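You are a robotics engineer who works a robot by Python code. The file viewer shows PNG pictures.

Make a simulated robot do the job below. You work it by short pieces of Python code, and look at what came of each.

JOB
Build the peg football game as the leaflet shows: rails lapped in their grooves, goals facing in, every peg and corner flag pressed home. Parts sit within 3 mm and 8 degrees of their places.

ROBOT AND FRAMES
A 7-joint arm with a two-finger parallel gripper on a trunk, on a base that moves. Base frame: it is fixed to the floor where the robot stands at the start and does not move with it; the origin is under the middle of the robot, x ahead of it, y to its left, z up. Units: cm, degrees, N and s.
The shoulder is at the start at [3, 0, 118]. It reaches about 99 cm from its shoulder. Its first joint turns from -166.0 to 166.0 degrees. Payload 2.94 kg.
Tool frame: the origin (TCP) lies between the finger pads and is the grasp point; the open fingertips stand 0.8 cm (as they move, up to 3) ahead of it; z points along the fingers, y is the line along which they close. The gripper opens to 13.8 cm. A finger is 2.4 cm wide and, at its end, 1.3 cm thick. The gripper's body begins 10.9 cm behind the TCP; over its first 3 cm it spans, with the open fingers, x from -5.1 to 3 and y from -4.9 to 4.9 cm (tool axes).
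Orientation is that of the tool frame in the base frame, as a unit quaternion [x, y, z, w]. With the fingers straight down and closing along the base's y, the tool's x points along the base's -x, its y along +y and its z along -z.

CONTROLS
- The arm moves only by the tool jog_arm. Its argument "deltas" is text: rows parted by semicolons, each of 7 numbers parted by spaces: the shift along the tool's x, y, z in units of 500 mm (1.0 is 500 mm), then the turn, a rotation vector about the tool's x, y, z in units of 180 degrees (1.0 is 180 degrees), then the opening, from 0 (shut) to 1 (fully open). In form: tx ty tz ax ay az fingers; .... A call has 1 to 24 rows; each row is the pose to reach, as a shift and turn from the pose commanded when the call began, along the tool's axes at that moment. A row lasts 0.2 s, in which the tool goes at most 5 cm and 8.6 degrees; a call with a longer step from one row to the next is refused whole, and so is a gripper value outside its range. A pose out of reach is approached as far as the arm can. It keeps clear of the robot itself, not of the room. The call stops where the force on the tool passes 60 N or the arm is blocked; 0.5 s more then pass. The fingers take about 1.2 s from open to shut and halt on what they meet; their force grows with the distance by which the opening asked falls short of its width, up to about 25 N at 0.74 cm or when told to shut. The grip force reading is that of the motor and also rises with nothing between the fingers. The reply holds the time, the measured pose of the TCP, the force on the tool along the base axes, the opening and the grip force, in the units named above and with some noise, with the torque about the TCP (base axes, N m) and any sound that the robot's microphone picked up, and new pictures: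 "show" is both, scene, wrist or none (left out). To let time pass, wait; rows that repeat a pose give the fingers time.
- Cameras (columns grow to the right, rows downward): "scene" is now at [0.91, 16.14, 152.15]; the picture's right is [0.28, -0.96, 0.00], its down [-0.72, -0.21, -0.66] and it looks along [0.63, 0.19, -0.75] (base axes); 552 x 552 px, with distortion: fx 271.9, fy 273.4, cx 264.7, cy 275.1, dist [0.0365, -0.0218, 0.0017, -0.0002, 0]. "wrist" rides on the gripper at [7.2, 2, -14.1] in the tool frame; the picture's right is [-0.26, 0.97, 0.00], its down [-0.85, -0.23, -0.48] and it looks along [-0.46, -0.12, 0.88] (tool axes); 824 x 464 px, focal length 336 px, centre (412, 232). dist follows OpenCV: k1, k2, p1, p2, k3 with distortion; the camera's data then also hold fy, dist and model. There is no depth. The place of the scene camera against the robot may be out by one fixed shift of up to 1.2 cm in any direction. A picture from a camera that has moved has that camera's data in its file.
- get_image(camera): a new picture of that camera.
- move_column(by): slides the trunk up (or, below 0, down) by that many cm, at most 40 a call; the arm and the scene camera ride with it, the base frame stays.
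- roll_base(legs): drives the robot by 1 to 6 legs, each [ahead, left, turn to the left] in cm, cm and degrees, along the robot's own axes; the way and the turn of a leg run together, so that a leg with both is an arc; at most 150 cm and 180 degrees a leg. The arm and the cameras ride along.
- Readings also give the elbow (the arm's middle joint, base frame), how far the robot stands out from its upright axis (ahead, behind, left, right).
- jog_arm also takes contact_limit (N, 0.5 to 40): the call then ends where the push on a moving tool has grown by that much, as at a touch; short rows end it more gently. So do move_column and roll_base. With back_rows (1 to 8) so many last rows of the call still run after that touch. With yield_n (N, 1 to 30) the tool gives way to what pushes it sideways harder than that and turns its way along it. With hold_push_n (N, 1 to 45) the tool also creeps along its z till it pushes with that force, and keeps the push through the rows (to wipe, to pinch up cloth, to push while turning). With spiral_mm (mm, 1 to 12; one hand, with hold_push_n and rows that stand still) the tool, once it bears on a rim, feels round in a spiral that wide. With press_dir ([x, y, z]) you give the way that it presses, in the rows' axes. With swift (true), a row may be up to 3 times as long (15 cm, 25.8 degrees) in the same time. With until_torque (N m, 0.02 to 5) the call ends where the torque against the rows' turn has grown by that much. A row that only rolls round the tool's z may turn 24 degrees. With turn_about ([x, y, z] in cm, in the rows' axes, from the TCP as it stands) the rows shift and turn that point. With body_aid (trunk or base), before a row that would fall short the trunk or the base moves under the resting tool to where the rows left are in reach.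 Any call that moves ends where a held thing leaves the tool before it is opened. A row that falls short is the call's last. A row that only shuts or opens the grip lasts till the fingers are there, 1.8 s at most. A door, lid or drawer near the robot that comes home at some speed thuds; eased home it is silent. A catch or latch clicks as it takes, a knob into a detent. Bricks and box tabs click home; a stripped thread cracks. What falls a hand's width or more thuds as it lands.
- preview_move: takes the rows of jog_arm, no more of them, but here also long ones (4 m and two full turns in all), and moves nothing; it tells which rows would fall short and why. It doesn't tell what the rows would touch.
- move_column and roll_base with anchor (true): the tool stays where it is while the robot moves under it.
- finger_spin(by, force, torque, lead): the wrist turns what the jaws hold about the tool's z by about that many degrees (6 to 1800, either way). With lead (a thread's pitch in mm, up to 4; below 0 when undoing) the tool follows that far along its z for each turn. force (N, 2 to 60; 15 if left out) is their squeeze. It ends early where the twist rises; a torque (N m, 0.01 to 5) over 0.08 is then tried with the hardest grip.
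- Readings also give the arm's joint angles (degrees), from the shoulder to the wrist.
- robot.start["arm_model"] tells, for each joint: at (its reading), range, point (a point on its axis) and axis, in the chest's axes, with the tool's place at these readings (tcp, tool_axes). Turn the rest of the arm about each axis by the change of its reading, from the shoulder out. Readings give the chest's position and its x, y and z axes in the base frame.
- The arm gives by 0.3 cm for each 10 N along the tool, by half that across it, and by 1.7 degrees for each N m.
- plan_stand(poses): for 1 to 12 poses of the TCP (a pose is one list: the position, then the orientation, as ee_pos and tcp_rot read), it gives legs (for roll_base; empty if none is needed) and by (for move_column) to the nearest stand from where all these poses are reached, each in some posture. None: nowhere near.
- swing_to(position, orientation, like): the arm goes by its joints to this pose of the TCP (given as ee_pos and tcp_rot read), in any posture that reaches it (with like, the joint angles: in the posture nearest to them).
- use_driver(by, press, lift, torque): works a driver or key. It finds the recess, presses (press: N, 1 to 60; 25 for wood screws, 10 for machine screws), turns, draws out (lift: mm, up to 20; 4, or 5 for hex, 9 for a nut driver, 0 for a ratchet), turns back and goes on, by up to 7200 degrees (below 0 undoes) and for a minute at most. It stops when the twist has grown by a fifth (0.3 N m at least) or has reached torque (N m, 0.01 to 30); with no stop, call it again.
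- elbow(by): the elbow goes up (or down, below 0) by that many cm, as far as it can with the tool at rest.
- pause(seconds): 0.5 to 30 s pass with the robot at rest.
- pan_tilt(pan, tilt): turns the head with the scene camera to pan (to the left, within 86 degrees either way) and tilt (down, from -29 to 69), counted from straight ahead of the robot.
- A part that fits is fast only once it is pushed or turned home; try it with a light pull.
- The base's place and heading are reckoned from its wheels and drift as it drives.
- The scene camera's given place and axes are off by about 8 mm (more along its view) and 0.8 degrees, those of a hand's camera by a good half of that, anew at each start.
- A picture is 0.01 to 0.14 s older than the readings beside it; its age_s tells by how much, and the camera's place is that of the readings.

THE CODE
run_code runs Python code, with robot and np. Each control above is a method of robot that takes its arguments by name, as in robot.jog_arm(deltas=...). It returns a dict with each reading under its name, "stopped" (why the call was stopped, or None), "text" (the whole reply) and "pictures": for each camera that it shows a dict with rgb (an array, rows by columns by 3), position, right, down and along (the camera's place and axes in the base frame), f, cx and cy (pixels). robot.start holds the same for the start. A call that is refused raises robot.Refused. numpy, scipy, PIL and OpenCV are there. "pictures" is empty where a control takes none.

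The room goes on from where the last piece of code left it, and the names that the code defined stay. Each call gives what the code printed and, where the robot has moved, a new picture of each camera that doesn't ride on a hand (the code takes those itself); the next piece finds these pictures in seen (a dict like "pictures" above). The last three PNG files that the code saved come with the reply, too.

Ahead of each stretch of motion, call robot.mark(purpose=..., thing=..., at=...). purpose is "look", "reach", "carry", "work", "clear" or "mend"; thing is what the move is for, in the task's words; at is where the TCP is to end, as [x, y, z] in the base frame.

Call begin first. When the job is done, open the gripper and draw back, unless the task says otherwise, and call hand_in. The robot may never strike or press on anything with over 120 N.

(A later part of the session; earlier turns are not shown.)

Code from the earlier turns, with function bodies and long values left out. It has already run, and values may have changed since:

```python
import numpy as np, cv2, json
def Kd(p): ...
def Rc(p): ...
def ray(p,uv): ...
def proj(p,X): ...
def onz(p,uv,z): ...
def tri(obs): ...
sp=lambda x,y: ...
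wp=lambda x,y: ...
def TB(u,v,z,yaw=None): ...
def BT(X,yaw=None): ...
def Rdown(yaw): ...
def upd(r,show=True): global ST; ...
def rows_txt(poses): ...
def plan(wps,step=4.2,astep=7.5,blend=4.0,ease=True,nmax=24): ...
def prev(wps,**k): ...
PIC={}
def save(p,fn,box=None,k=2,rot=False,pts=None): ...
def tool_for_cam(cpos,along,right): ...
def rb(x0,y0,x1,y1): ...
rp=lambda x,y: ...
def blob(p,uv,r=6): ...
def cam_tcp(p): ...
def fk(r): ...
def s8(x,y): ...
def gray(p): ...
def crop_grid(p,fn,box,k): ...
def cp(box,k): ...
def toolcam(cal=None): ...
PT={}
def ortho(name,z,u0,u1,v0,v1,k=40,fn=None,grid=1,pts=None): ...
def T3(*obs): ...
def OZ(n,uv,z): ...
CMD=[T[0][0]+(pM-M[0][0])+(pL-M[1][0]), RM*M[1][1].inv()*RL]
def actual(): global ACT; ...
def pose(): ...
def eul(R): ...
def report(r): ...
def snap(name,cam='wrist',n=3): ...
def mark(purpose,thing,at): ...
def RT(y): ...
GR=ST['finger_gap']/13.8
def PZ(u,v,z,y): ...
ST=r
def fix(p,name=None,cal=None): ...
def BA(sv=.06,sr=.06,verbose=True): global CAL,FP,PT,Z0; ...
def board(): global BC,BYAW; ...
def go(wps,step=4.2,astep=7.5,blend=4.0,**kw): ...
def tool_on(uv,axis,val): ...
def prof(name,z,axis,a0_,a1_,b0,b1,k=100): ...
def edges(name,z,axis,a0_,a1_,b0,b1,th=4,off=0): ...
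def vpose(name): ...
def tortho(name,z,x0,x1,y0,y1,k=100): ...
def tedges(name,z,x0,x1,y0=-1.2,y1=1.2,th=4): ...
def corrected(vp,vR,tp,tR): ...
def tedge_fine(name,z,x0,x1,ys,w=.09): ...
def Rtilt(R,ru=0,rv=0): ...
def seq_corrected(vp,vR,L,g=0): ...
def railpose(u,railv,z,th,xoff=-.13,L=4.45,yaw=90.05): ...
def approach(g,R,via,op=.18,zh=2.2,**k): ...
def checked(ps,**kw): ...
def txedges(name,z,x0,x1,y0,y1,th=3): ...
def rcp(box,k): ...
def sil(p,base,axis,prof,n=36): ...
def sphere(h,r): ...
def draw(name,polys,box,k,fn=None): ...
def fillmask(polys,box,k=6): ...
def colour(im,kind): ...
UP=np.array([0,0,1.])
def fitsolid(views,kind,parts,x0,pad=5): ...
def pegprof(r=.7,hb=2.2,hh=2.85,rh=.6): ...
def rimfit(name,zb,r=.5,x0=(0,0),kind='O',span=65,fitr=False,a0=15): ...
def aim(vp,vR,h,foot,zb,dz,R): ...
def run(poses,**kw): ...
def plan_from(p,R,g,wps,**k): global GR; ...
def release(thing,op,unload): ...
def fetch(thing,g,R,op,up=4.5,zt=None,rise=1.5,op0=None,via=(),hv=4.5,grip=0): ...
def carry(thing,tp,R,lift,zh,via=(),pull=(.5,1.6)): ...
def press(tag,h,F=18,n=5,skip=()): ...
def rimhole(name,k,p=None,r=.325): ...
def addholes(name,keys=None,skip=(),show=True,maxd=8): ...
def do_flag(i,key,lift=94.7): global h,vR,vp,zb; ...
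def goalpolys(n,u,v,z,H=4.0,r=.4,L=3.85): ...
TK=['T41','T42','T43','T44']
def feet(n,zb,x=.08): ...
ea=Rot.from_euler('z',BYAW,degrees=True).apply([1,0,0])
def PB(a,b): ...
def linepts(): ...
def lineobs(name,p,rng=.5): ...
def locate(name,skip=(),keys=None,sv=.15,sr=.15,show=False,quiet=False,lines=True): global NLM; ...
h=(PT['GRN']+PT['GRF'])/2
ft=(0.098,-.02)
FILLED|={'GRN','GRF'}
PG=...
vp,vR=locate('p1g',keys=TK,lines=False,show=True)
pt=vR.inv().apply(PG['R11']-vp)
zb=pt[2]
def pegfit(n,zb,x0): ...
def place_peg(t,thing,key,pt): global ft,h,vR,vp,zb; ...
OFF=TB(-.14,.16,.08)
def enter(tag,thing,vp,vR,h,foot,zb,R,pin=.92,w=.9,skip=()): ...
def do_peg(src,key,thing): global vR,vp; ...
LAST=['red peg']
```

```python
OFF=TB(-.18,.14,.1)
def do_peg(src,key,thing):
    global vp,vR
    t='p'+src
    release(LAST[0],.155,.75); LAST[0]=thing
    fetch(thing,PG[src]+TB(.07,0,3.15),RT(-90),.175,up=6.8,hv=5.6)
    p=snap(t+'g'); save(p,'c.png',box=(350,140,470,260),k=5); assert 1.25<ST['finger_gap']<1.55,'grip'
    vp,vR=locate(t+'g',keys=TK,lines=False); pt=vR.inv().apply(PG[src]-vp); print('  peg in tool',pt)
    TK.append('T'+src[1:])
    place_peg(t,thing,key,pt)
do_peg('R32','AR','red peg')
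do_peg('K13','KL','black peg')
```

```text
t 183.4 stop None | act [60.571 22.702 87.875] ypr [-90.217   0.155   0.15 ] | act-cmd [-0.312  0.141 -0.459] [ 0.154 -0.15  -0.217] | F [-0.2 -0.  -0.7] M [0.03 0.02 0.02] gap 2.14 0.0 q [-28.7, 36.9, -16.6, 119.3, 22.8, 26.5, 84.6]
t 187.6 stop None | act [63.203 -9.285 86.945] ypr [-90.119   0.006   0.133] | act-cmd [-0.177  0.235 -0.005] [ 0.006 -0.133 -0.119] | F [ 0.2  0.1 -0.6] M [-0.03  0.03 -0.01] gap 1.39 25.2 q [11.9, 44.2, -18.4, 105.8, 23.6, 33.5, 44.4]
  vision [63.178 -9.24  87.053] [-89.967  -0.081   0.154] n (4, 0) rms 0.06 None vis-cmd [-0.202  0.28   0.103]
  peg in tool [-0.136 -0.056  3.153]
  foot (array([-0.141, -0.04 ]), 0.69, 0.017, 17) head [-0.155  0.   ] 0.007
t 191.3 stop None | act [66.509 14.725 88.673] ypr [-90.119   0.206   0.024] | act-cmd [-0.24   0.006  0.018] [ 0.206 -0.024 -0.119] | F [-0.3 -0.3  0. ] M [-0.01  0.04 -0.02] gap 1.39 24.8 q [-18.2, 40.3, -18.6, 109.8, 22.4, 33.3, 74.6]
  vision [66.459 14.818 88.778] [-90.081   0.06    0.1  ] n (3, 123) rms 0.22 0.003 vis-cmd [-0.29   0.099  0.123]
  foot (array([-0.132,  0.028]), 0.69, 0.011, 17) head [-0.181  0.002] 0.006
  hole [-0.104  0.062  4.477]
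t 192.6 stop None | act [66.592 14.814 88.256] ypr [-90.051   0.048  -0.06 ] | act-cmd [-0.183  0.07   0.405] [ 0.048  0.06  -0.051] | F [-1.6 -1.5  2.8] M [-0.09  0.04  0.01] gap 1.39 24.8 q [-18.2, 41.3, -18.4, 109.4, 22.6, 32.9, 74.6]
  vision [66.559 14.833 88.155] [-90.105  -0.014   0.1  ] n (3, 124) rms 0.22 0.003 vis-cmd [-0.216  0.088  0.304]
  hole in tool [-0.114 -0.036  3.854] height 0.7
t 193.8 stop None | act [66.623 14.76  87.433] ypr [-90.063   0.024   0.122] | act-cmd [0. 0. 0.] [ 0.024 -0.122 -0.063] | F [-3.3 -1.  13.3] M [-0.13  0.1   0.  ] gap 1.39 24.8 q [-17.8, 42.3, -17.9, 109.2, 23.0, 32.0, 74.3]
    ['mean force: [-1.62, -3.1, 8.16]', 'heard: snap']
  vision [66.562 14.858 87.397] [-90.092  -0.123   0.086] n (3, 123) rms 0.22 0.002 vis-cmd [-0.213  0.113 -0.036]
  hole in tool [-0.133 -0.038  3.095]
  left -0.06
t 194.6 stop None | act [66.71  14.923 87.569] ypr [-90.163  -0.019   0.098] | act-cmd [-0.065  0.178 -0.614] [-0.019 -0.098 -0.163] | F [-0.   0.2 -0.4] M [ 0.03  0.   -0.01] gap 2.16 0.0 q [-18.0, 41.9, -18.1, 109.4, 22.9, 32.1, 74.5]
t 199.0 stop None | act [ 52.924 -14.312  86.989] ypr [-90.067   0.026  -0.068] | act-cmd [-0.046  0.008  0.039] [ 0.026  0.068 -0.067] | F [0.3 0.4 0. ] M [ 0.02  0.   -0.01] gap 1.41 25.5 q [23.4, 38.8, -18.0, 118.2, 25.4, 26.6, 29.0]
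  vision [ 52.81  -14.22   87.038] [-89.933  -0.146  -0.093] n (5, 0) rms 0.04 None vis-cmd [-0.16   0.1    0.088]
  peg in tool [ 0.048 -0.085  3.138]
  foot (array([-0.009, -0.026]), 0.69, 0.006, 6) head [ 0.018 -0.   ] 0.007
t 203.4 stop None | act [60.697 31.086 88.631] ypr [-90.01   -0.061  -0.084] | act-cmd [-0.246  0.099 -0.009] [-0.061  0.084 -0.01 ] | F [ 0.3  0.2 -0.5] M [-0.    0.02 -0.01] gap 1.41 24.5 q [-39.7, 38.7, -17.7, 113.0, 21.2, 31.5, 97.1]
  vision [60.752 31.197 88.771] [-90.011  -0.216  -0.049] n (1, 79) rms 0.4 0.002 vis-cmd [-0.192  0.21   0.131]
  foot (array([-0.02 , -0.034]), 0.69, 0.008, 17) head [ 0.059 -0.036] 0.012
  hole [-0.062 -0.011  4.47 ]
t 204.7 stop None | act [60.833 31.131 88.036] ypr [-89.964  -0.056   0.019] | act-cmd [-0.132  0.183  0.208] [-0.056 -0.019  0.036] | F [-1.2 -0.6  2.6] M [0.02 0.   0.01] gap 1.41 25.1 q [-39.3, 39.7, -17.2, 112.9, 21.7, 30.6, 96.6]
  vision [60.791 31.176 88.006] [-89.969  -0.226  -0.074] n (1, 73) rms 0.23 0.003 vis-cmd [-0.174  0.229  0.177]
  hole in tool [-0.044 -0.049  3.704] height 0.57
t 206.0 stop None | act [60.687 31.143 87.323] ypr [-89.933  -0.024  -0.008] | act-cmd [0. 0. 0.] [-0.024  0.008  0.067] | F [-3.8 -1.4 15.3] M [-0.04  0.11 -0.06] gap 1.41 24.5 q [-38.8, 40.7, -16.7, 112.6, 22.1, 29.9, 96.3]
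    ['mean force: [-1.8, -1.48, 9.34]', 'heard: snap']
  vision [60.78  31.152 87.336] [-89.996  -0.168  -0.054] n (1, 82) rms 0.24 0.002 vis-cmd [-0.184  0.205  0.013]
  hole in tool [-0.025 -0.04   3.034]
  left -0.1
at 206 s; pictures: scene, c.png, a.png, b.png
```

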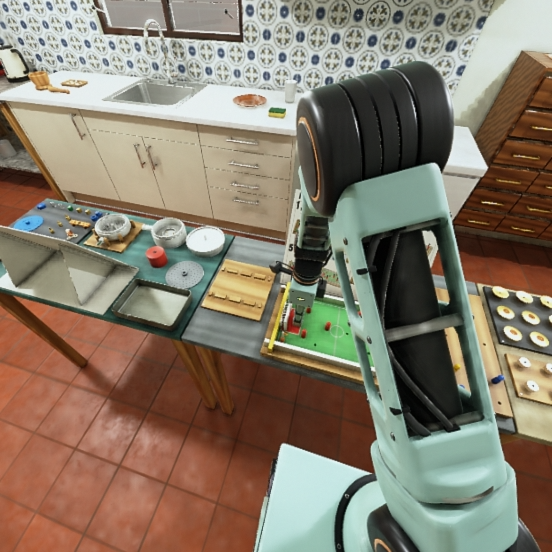

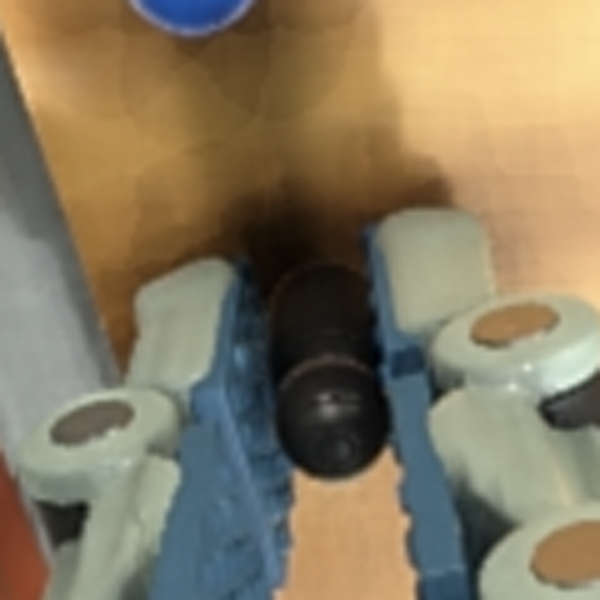

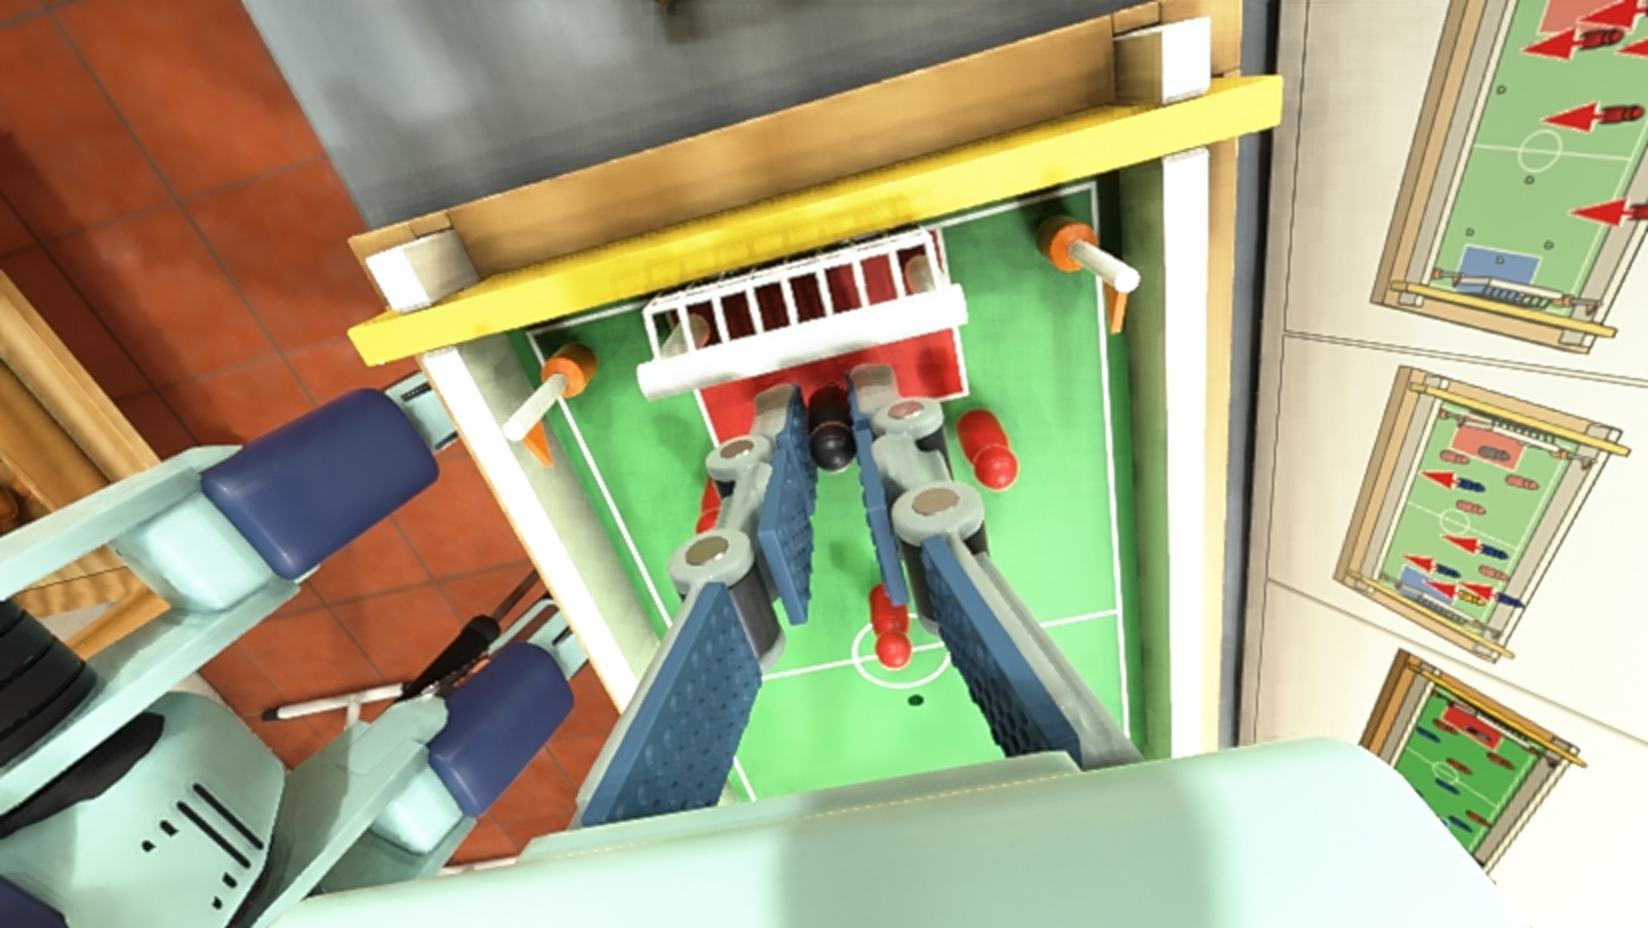

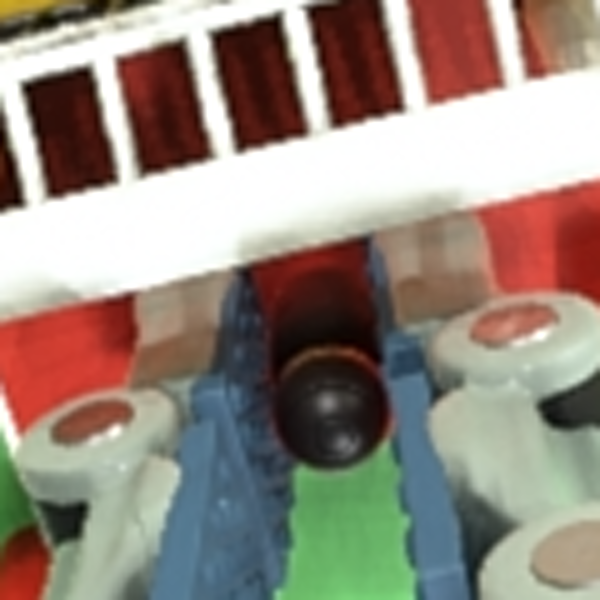

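```python
def do_peg(src,key,thing):
    global vp,vR
    t='p'+src
    release(LAST[0],.155,.75); LAST[0]=thing
    fetch(thing,PG[src]+TB(.02,0,3.2),RT(-90),.175,up=6.8,hv=5.6)
    p=snap(t+'g'); save(p,'c.png',box=(350,140,470,260),k=5); assert 1.25<ST['finger_gap']<1.55,'grip'
    vp,vR=locate(t+'g',keys=TK,lines=False); pt=vR.inv().apply(PG[src]-vp); print('  peg in tool',pt)
    TK.append('T'+src[1:])
    place_peg(t,thing,key,pt)
do_peg('B12','AL','blue peg')
do_peg('B21','CR','blue peg')
```

```text
t 206.7 stop None | act [60.915 31.084 87.414] ypr [-89.941  -0.012  -0.064] | act-cmd [-0.05   0.137 -0.66 ] [-0.012  0.064  0.059] | F [-0.8 -0.5 -0.6] M [-0.02 -0.03  0.  ] gap 2.15 0.4 q [-38.9, 40.4, -16.8, 112.6, 22.0, 30.1, 96.3]
t 211.2 stop None | act [52.732 -9.293 87.229] ypr [-89.914  -0.288  -0.065] | act-cmd [-0.188  0.227  0.229] [-0.288  0.064  0.086] | F [ 0.1 -0.4  0.1] M [ 0.03 -0.01 -0.01] gap 1.38 25.0 q [17.6, 36.0, -17.6, 124.2, 26.0, 23.2, 33.4]
  vision [52.72  -9.231 87.207] [-89.863  -0.432  -0.125] n (8, 0) rms 0.05 None vis-cmd [-0.2    0.289  0.207]
  peg in tool [-0.124  0.007  3.308]
  foot (array([-0.139, -0.012]), 0.69, 0.014, 17) head [-0.16  -0.078] 0.009
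t 215.5 stop None | act [55.021 25.376 88.855] ypr [-89.903  -0.007  -0.104] | act-cmd [-0.111  0.262  0.045] [-0.007  0.104  0.097] | F [-0.5 -0.1  0. ] M [-0.    0.02 -0.01] gap 1.38 24.9 q [-35.2, 31.6, -16.3, 127.9, 22.1, 23.2, 90.2]
  vision [55.035 25.362 88.936] [-89.954  -0.122  -0.096] n (2, 120) rms 0.2 0.002 vis-cmd [-0.097  0.249  0.127]
  foot (array([-0.154, -0.02 ]), 0.69, 0.013, 17) head [-0.186 -0.011] 0.011
  hole [-0.237 -0.088  4.635]
t 216.8 stop None | act [55.016 25.193 88.123] ypr [-89.936   0.183  -0.161] | act-cmd [-0.054  0.155  0.12 ] [0.183 0.161 0.065] | F [-1.6  1.9  4.6] M [ 0.1   0.05 -0.04] gap 1.38 24.6 q [-34.1, 32.6, -15.3, 128.0, 22.9, 22.0, 89.3]
  vision [54.942 25.319 88.212] [-89.897  -0.037  -0.189] n (3, 113) rms 0.17 0.003 vis-cmd [-0.129  0.281  0.209]
  hole in tool [-0.202  0.01   3.91 ] height 0.6
t 218.1 stop None | act [54.841 25.272 87.536] ypr [-89.909   0.137  -0.102] | act-cmd [0. 0. 0.] [0.137 0.102 0.091] | F [-1.5  0.9 11.9] M [ 0.07  0.06 -0.02] gap 1.38 24.9 q [-33.4, 33.7, -14.5, 127.8, 23.4, 21.0, 88.8]
    ['mean force: [-1.35, 0.89, 9.24]', 'heard: snap']
  vision [54.953 25.3   87.53 ] [-89.919  -0.082  -0.104] n (3, 109) rms 0.15 0.003 vis-cmd [-0.118  0.262 -0.007]
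  hole in tool [-0.181 -0.008  3.228]
  left -0.08
t 218.8 stop None | act [54.995 25.202 87.691] ypr [-89.908   0.094  -0.085] | act-cmd [-0.076  0.164 -0.595] [0.094 0.085 0.092] | F [-0.2 -1.3  0. ] M [ 0.01 -0.01  0.  ] gap 2.16 0.0 q [-33.9, 33.1, -15.0, 128.0, 23.2, 21.4, 89.0]
t 222.9 stop None | act [57.998 -4.681 87.131] ypr [-89.933  -0.287   0.149] | act-cmd [-0.127  0.039  0.131] [-0.287 -0.149  0.068] | F [ 0.5 -0.  -0.3] M [-0.01  0.    0.02] gap 1.42 25.1 q [8.7, 37.9, -17.6, 119.6, 25.1, 25.8, 43.9]
  vision [58.016 -4.639 87.215] [-89.837  -0.324   0.12 ] n (8, 0) rms 0.07 None vis-cmd [-0.109  0.081  0.215]
  peg in tool [ 0.078 -0.098  3.315]
  foot (array([ 0.082, -0.047]), 0.69, 0.014, 17) head [0.057 0.031] 0.012
t 226.2 stop None | act [60.768 16.848 88.838] ypr [-89.834  -0.037  -0.105] | act-cmd [-0.191 -0.045  0.022] [-0.037  0.105  0.166] | F [-0.1 -0.2 -0.3] M [-0.02 -0.01  0.01] gap 1.42 24.8 q [-22.8, 34.9, -18.5, 120.8, 23.0, 27.6, 76.3]
  vision [60.845 17.075 89.007] [-89.887  -0.163  -0.069] n (0, 117) rms None 0.002 vis-cmd [-0.114  0.182  0.19 ]
  foot (array([ 0.105, -0.103]), 0.69, 0.014, 17) head [0.074 0.026] 0.012
  hole [ 0.054 -0.108  4.705]
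t 227.6 stop None | act [60.785 17.087 88.21 ] ypr [-89.882   0.      0.005] | act-cmd [-0.174  0.244  0.264] [ 0.    -0.005  0.118] | F [-0.1  0.2  5. ] M [ 0.    0.05 -0.01] gap 1.42 24.9 q [-22.1, 36.1, -17.8, 120.7, 23.7, 26.5, 75.8]
  vision [60.802 17.055 88.185] [-89.908  -0.151  -0.007] n (0, 115) rms None 0.002 vis-cmd [-0.157  0.212  0.239]
  hole in tool [ 0.072 -0.07   3.884] height 0.57
t 228.9 stop None | act [60.807 16.993 87.517] ypr [-89.964   0.099   0.012] | act-cmd [0. 0. 0.] [ 0.099 -0.012  0.036] | F [-0.6 -0.4 13. ] M [0.03 0.09 0.04] gap 1.42 24.7 q [-21.5, 37.0, -17.1, 120.6, 24.3, 25.7, 75.2]
    ['mean force: [-1.21, -0.07, 9.16]', 'heard: snap']
  vision [60.768 17.046 87.518] [-89.942  -0.061   0.022] n (0, 119) rms None 0.002 vis-cmd [-0.191  0.203  0.001]
  hole in tool [ 0.073 -0.038  3.217]
  left -0.1
at 229 s; pictures: scene, c.png, a.png, b.png
```

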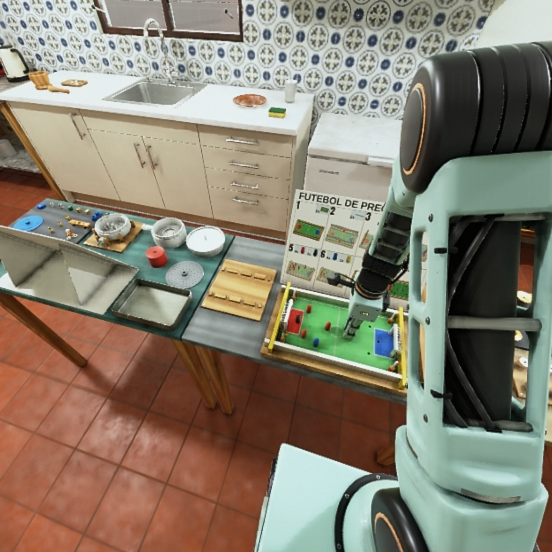

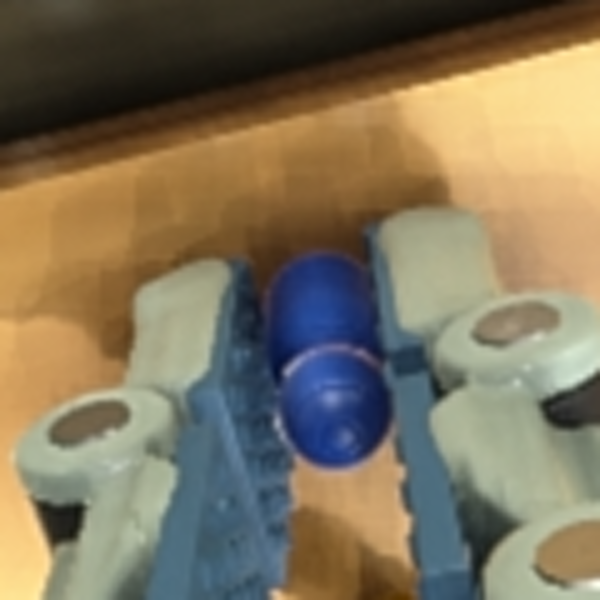

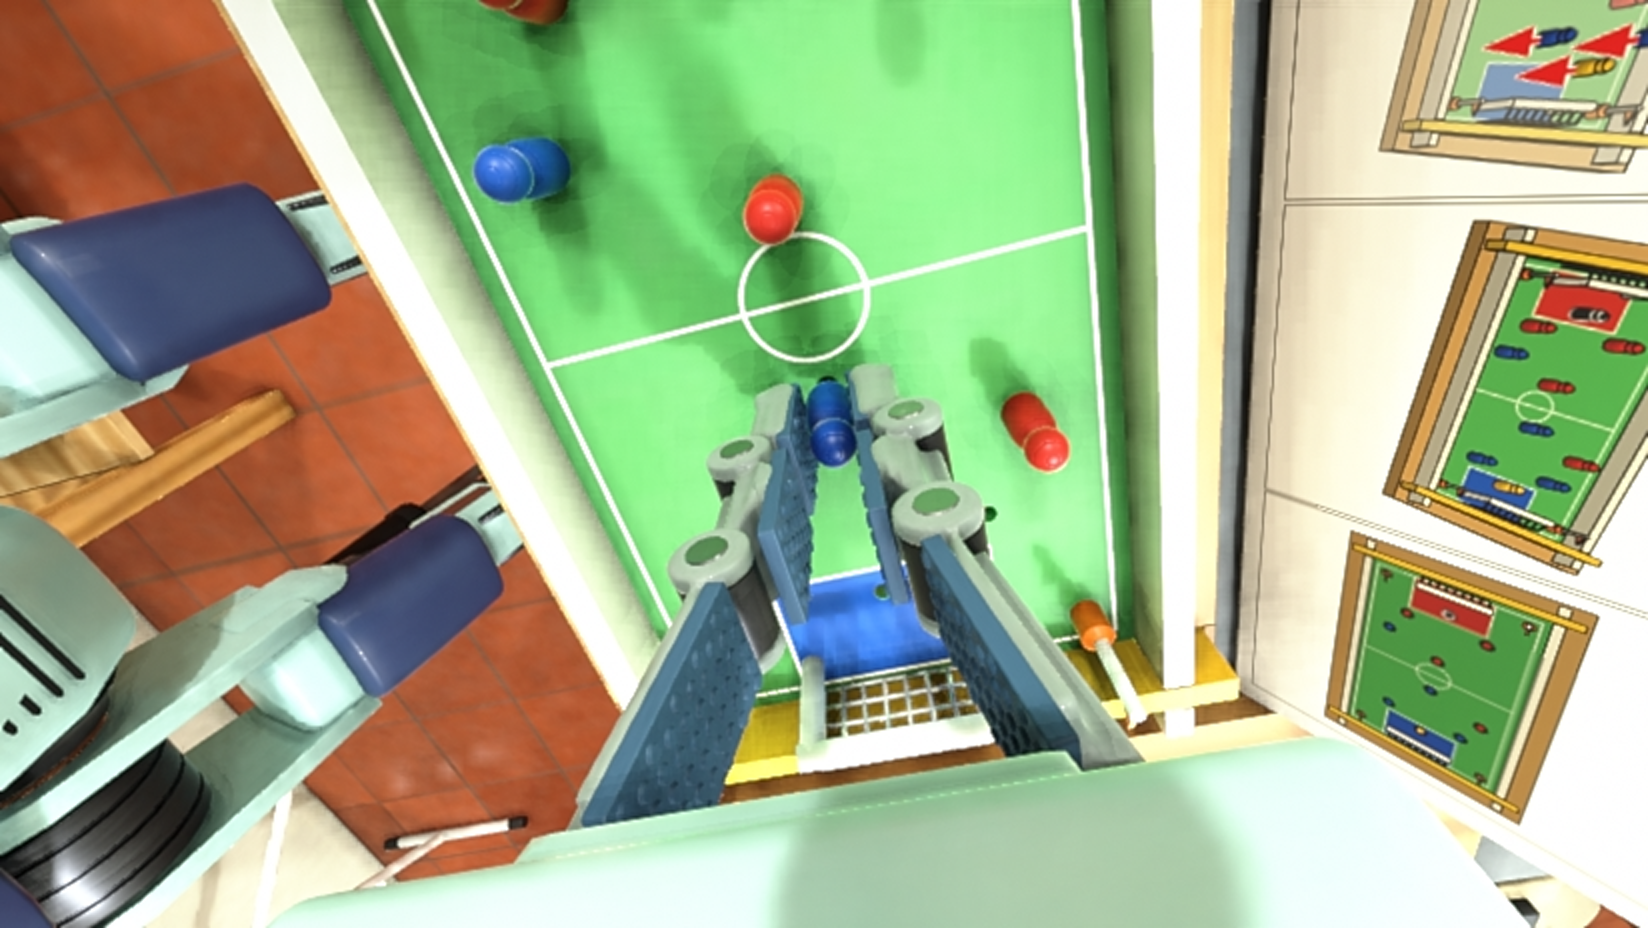

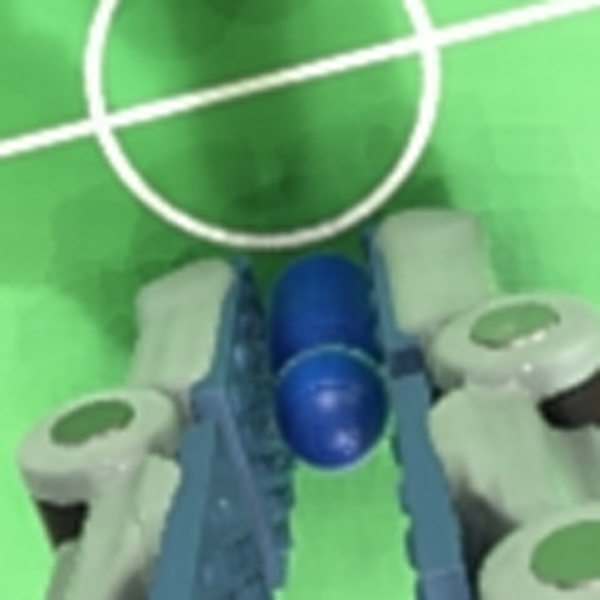

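```python
do_peg('B24','DRN','blue peg')
do_peg('B33','DRF','blue peg')
```

```text
t 229.6 stop None | act [60.851 17.085 87.658] ypr [-89.925   0.016   0.012] | act-cmd [-0.108  0.242 -0.61 ] [ 0.016 -0.012  0.075] | F [-0.  -0.4 -0.1] M [0.   0.05 0.03] gap 2.16 0.1 q [-21.9, 36.5, -17.3, 120.8, 24.1, 25.9, 75.5]
t 234.3 stop None | act [ 57.951 -18.85   86.982] ypr [-90.043   0.28    0.085] | act-cmd [-0.174  0.27  -0.018] [ 0.28  -0.085 -0.043] | F [-0.4  0.3  0.2] M [0.02 0.   0.02] gap 1.39 24.2 q [24.2, 45.5, -19.6, 103.6, 24.7, 35.2, 30.9]
  vision [ 57.923 -18.875  87.01 ] [-90.034   0.076   0.041] n (6, 0) rms 0.09 None vis-cmd [-0.202  0.245  0.01 ]
  peg in tool [-0.109 -0.     3.11 ]
  foot (array([-0.097, -0.025]), 0.69, 0.009, 17) head [-0.259  0.078] 0.019
t 238.0 stop None | act [56.557 11.173 88.727] ypr [-90.059   0.261   0.001] | act-cmd [-0.173  0.101  0.116] [ 0.261 -0.002 -0.059] | F [-0.1  0.1 -0.5] M [-0.04 -0.03  0.  ] gap 1.39 24.9 q [-14.0, 31.2, -17.3, 129.5, 24.6, 22.3, 65.9]
  vision [56.524 11.355 88.778] [-90.078   0.07   -0.062] n (2, 83) rms 0.18 0.003 vis-cmd [-0.207  0.284  0.166]
  foot (array([-0.099,  0.076]), 0.69, 0.025, 17) head [-0.181  0.008] 0.018
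  hole [-0.247  0.006  4.476]
t 239.3 stop None | act [56.547 11.122 88.008] ypr [-90.002   0.328   0.042] | act-cmd [-0.109  0.182  0.242] [ 0.328 -0.042 -0.002] | F [0.5 3.  5.2] M [ 0.14 -0.05  0.01] gap 1.39 24.8 q [-12.5, 32.4, -16.0, 129.4, 25.5, 21.0, 64.5]
  vision [56.53  11.186 87.981] [-90.021   0.227  -0.009] n (2, 81) rms 0.16 0.002 vis-cmd [-0.127  0.246  0.216]
  hole in tool [-0.086 -0.004  3.679] height 0.57
t 240.7 stop None | act [56.526 11.117 87.338] ypr [-90.081   0.188   0.259] | act-cmd [0. 0. 0.] [ 0.188 -0.259 -0.081] | F [-0.   1.6 14.2] M [0.01 0.01 0.01] gap 1.39 25.1 q [-11.9, 33.4, -15.3, 129.4, 26.1, 19.8, 64.1]
    ['mean force: [0.33, 1.97, 9.83]', 'heard: snap']
  vision [56.526 11.171 87.333] [-90.083   0.132   0.232] n (2, 81) rms 0.15 0.002 vis-cmd [-0.131  0.231 -0.004]
  hole in tool [-0.064 -0.013  3.032]
  left -0.08
t 241.5 stop None | act [56.451 10.88  87.549] ypr [-89.975   0.08   -0.262] | act-cmd [-0.206 -0.059 -0.538] [0.079 0.262 0.025] | F [ 0.  -1.  -0.8] M [0.02 0.01 0.02] gap 2.17 0.0 q [-12.5, 33.1, -16.0, 129.2, 25.5, 20.8, 64.6]
t 245.3 stop None | act [ 63.069 -14.146  87.097] ypr [-90.052   0.061  -0.122] | act-cmd [-0.261  0.174  0.097] [ 0.062  0.122 -0.052] | F [0.9 0.1 0.1] M [-0.03 -0.   -0.04] gap 1.4 25.1 q [16.4, 46.9, -19.8, 100.4, 24.2, 37.1, 39.7]
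  vision [ 63.043 -14.19   87.052] [-89.981  -0.13   -0.191] n (10, 0) rms 0.07 None vis-cmd [-0.287  0.13   0.052]
  peg in tool [0.017 0.097 3.152]
  foot (array([ 0.026, -0.022]), 0.69, 0.01, 17) head [ 0.005 -0.127] 0.009
t 249.0 stop None | act [64.848 11.113 88.811] ypr [-89.99    0.037  -0.151] | act-cmd [-0.285  0.156  0.157] [0.037 0.151 0.01 ] | F [-0.4  0.4  0.2] M [-0.02  0.01 -0.01] gap 1.4 25.2 q [-14.7, 39.0, -19.4, 112.9, 23.3, 32.0, 69.0]
  vision [64.871 11.177 88.826] [-90.044  -0.082  -0.12 ] n (0, 115) rms None 0.002 vis-cmd [-0.261  0.22   0.172]
  foot (array([0.019, 0.034]), 0.69, 0.007, 17) head [ 0.013 -0.109] 0.009
  hole [-0.047  0.069  4.524]
t 250.4 stop None | act [64.933 11.057 88.067] ypr [-89.965   0.16   -0.189] | act-cmd [-0.223  0.159  0.266] [0.16  0.189 0.036] | F [-2.2  1.   4.8] M [0.05 0.04 0.01] gap 1.4 24.8 q [-14.0, 40.0, -18.8, 112.6, 23.8, 31.4, 68.3]
  vision [64.924 11.09  88.094] [-90.015   0.026  -0.193] n (0, 118) rms None 0.002 vis-cmd [-0.232  0.192  0.293]
  hole in tool [0.032 0.019 3.792] height 0.64
t 251.6 stop None | act [65.015 11.01  87.303] ypr [-89.915   0.233  -0.068] | act-cmd [0. 0. 0.] [0.233 0.069 0.085] | F [-2.5  0.7 11.8] M [ 0.04  0.07 -0.01] gap 1.4 24.4 q [-13.6, 40.9, -18.3, 112.5, 24.3, 30.5, 67.9]
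    ['mean force: [-2.05, 0.61, 8.93]', 'heard: snap']
  vision [64.943 11.092 87.373] [-89.981   0.072  -0.107] n (0, 119) rms None 0.002 vis-cmd [-0.213  0.195  0.07 ]
  hole in tool [ 0.028 -0.007  3.072]
  left -0.08
at 252 s; pictures: scene, c.png, a.png, b.png
```

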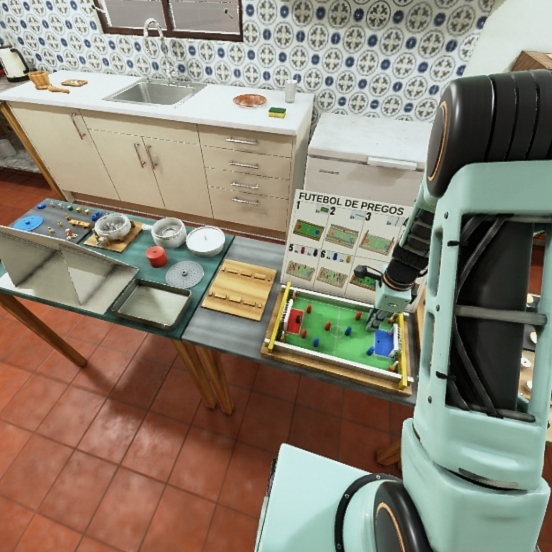

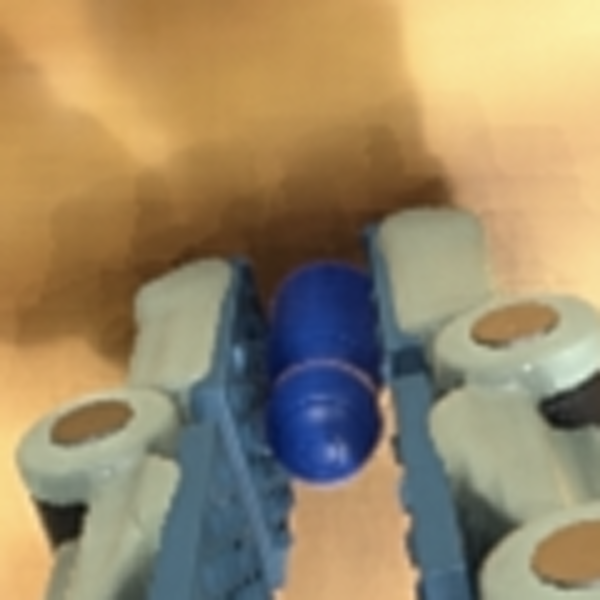

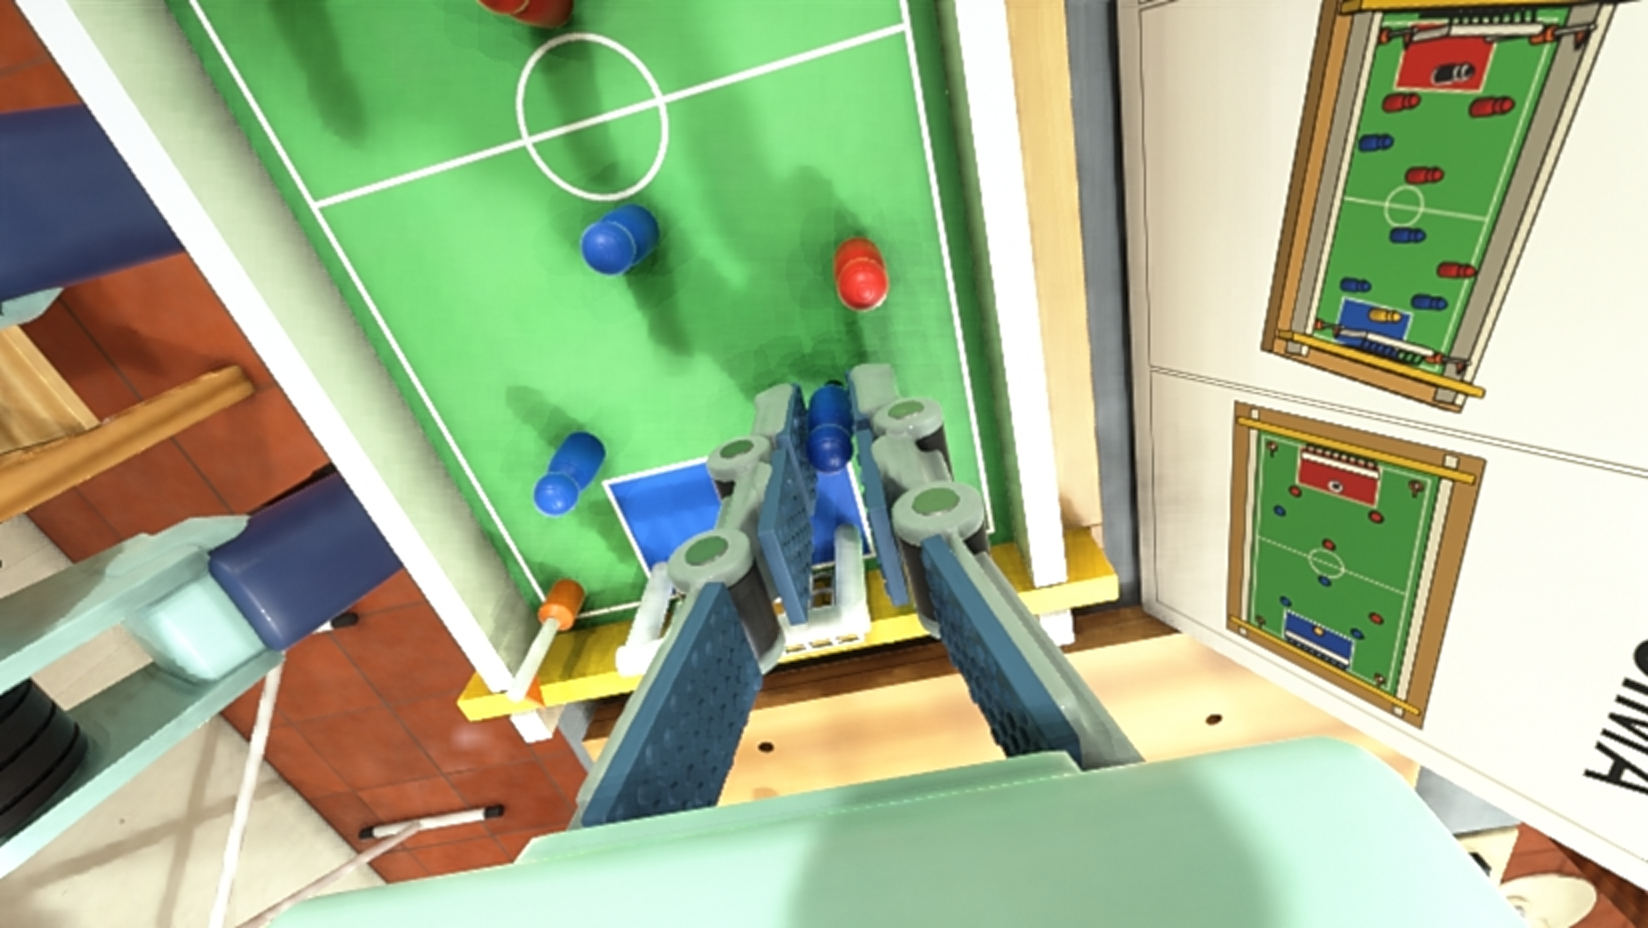

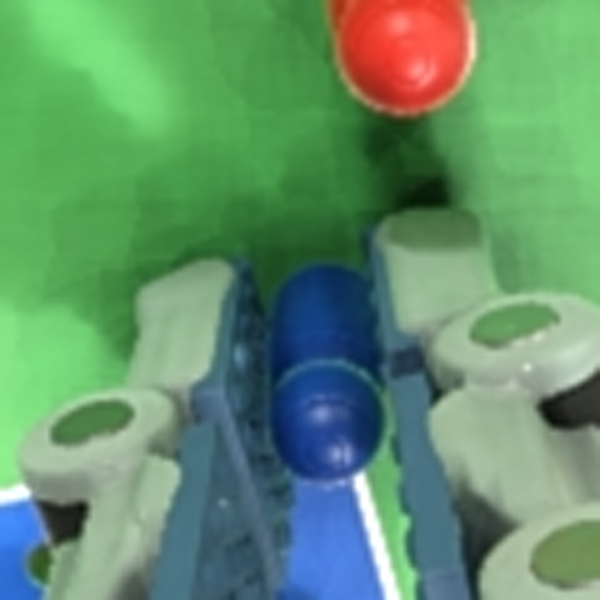

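```python
do_peg('Y22','KR','yellow peg')
```

```text
t 252.4 stop None | act [64.994 11.009 87.552] ypr [-89.971   0.183  -0.134] | act-cmd [-0.162  0.112 -0.501] [0.183 0.134 0.03 ] | F [0.4 0.1 0.5] M [ 0.02  0.01 -0.02] gap 2.17 0.0 q [-13.6, 40.7, -18.4, 112.5, 24.2, 30.7, 67.9]
t 256.1 stop None | act [58.027 -9.516 86.913] ypr [-89.95   -0.078   0.196] | act-cmd [-0.098  0.004 -0.087] [-0.078 -0.196  0.05 ] | F [-0.5 -0.2 -0.5] M [ 0.04 -0.02  0.01] gap 1.4 24.7 q [14.2, 40.1, -18.5, 115.2, 25.6, 28.3, 38.3]
  vision [58.036 -9.403 87.054] [-89.875  -0.188   0.179] n (10, 0) rms 0.06 None vis-cmd [-0.089  0.117  0.054]
  peg in tool [ 0.034 -0.121  3.153]
  foot (array([ 0.052, -0.027]), 0.69, 0.003, 17) head [0.045 0.034] 0.008
t 259.4 stop None | act [60.717  8.769 88.703] ypr [-89.943  -0.026   0.015] | act-cmd [-0.223  0.251  0.048] [-0.026 -0.015  0.057] | F [-0.1 -0.1 -0.3] M [ 0.03  0.   -0.02] gap 1.4 24.9 q [-11.7, 35.3, -19.1, 121.1, 24.2, 27.2, 63.8]
  vision [60.774  8.709 88.753] [-90.007  -0.125   0.017] n (0, 76) rms None 0.002 vis-cmd [-0.166  0.191  0.098]
  foot (array([ 0.062, -0.024]), 0.69, 0.005, 17) head [-0.04   0.049] 0.013
  hole [ 0.011 -0.042  4.451]
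t 260.7 stop None | act [60.869  8.675 88.174] ypr [-89.891   0.167  -0.131] | act-cmd [-0.056  0.206  0.297] [0.167 0.131 0.11 ] | F [-0.2  3.3  2.8] M [0.11 0.   0.04] gap 1.4 24.5 q [-10.7, 36.2, -18.3, 120.8, 24.8, 26.6, 62.9]
  vision [60.798  8.643 88.107] [-89.948   0.005  -0.141] n (0, 77) rms None 0.003 vis-cmd [-0.126  0.173  0.23 ]
  hole in tool [ 0.067 -0.055  3.805] height 0.65
t 262.0 stop None | act [60.876  8.441 87.356] ypr [-89.905   0.197  -0.011] | act-cmd [0. 0. 0.] [0.197 0.011 0.095] | F [-1.7  2.7 12. ] M [ 0.07  0.04 -0.03] gap 1.4 25.1 q [-10.1, 37.2, -17.6, 120.7, 25.4, 25.7, 62.3]
    ['mean force: [-1.8, 2.12, 8.88]', 'heard: snap']
  vision [60.769  8.644 87.385] [-89.916   0.131  -0.038] n (0, 67) rms None 0.003 vis-cmd [-0.156  0.175  0.029]
  hole in tool [ 0.059 -0.033  3.084]
  left -0.07
at 262 s; pictures: scene, c.png, a.png, b.png
```

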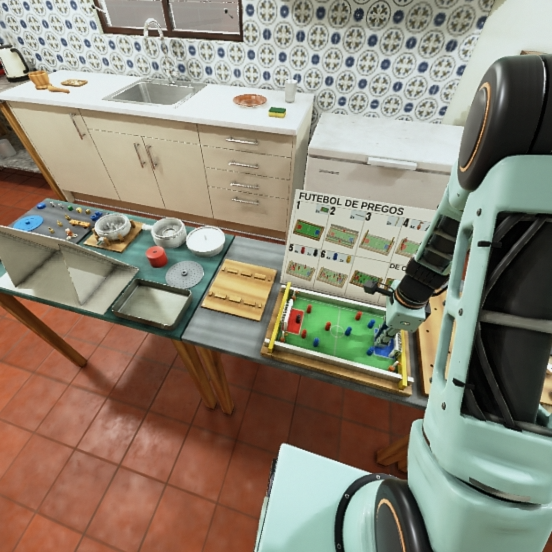

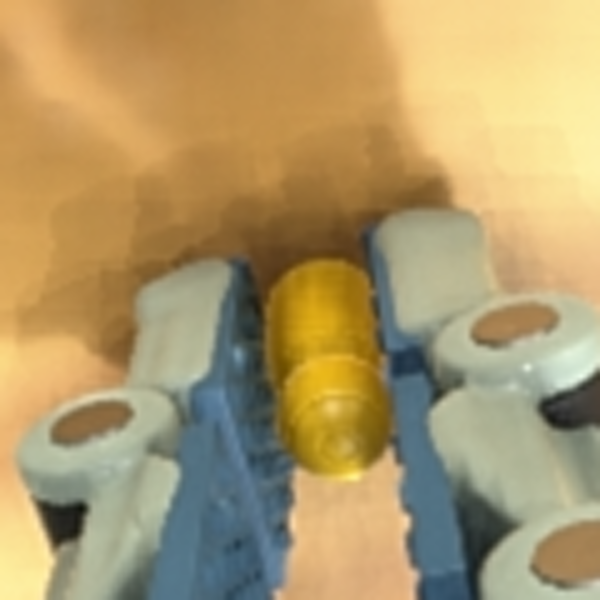

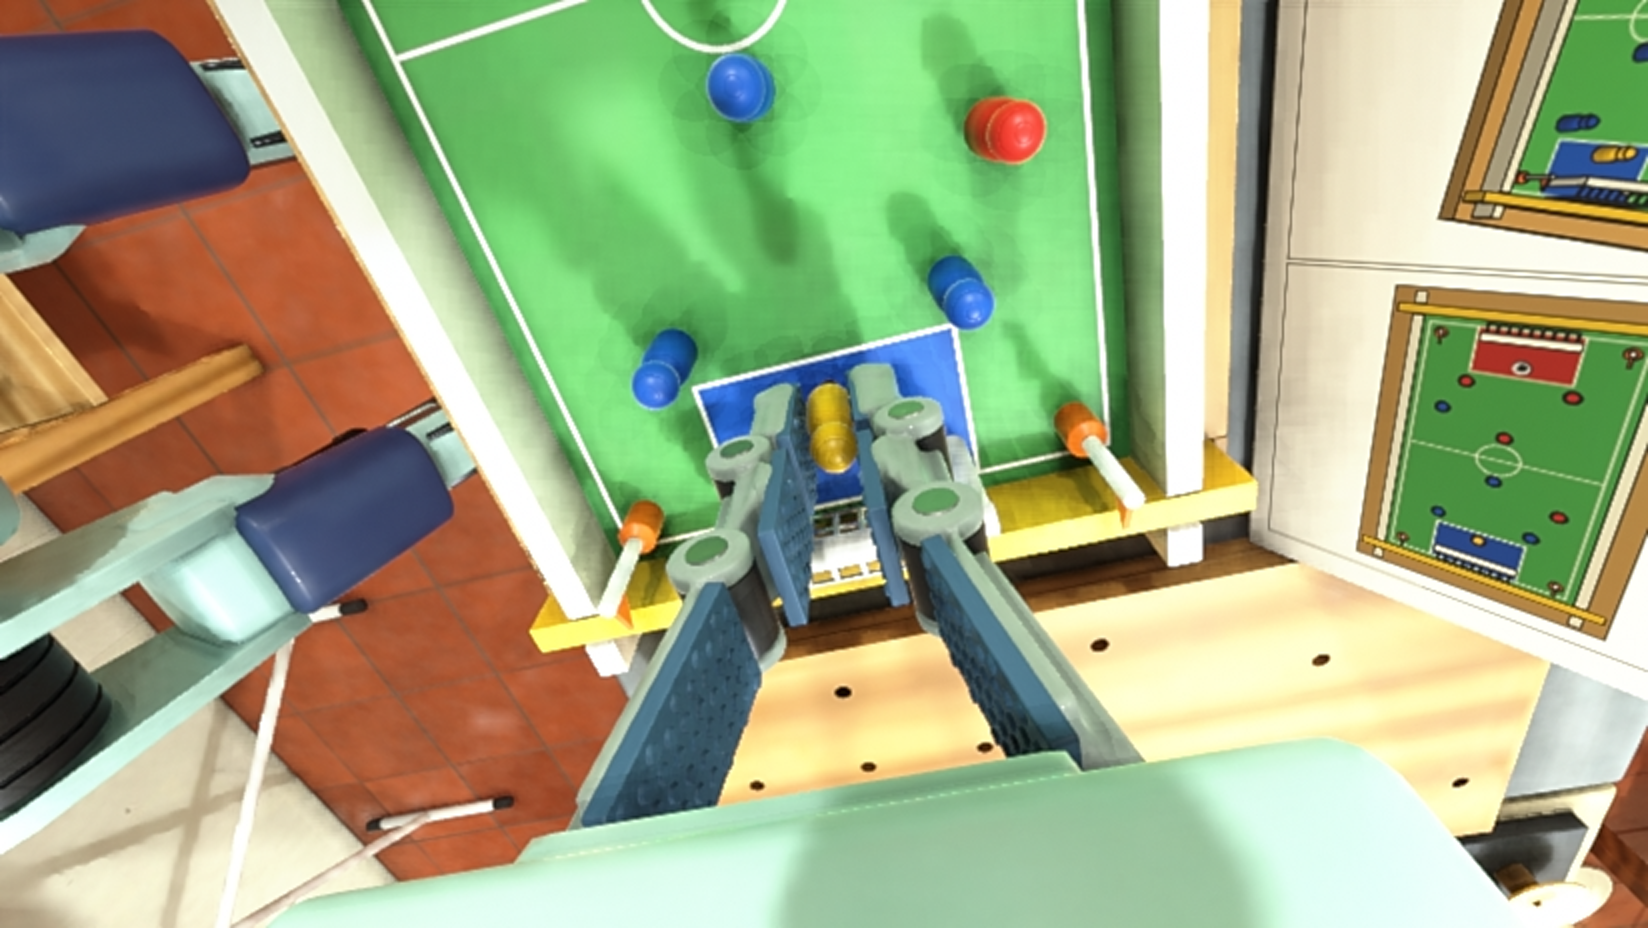

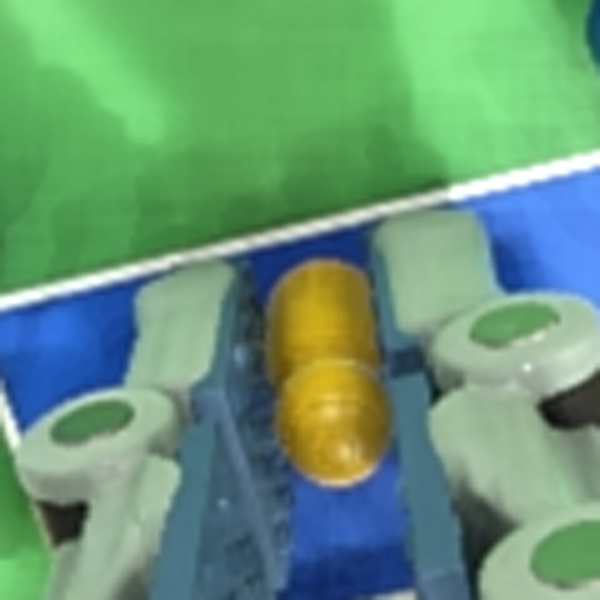

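```python
release('yellow peg',.155,.75)
c0,cR=pose(); e=TB(57.5,29,105); mark('clear','peg football game',e)
ps=[(c0+[0,0,.6],cR,GR),(c0+[0,0,1.6],cR,GR)]+plan_from(c0+[0,0,1.6],cR,GR,[(c0+[0,0,9],cR,GR),(e,cR,1.)],blend=3)
checked(ps)
p=snap('fin',n=6); vp,vR=locate('fin',skip=FILLED); save(p,'a.png')
s=snap('scfin','scene',n=6); save(s,'c.png',box=(250,270,430,405),k=8)
def model(n):
    p=fix(PIC[n],n); P=[]
    for k in 'KL KR DLN DLF DRN DRF CL CR AL AR'.split(): P+=[sil(p,PT[k],UP,sphere(2.67,.6))]
    for k in 'FNL FFL FNR FFR'.split(): P+=[sil(p,PT[k],UP,[(0,.6),(1.2,.6)]),sil(p,PT[k],UP,[(4.75,.25),(4.8,.25)])]
    for s_ in (-1,1):
        P+=[sil(p,PB(-3.85,s_*14.1)+[0,0,4.15],ea,[(0,.4),(7.7,.4)])]
        P+=[proj(p,PB(np.array([9,9,10,10])*s_,np.array([-18.5,18.5,18.5,-18.5]))+[0,0,2.5]),proj(p,PB(np.array([-11.5,11.5,11.5,-11.5]),np.array([16,16,17,17])*s_)+[0,0,2.5])]
    return [np.array(q,float) for q in P]
draw('fin',model('fin'),(230,0,590,390),3,'b.png')
```

```text
t 262.8 stop None | act [60.938  8.536 87.567] ypr [-89.826   0.106  -0.01 ] | act-cmd [ 0.013  0.067 -0.539] [0.106 0.01  0.174] | F [ 0.7  0.2 -0.3] M [ 0.01 -0.    0.  ] gap 2.18 0.0 q [-10.3, 36.8, -17.9, 120.7, 25.1, 26.0, 62.5]
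t 265.3 stop None | act [ 57.455  29.434 105.041] ypr [-90.035   0.028   0.156] | act-cmd [-0.045  0.434  0.041] [ 0.028 -0.156 -0.035] | F [-0.9  0.4  0.4] M [-0.07 -0.01 -0.03] gap 13.84 0.2 q [-45.8, 15.2, -23.8, 116.0, 7.9, 50.0, 107.3]
  vision [ 57.622  29.379 104.999] [-89.994  -0.141   0.214] n (0, 112) rms None 0.002 vis-cmd [ 0.122  0.379 -0.001]
at 265 s; pictures: scene, a.png, c.png, b.png
```

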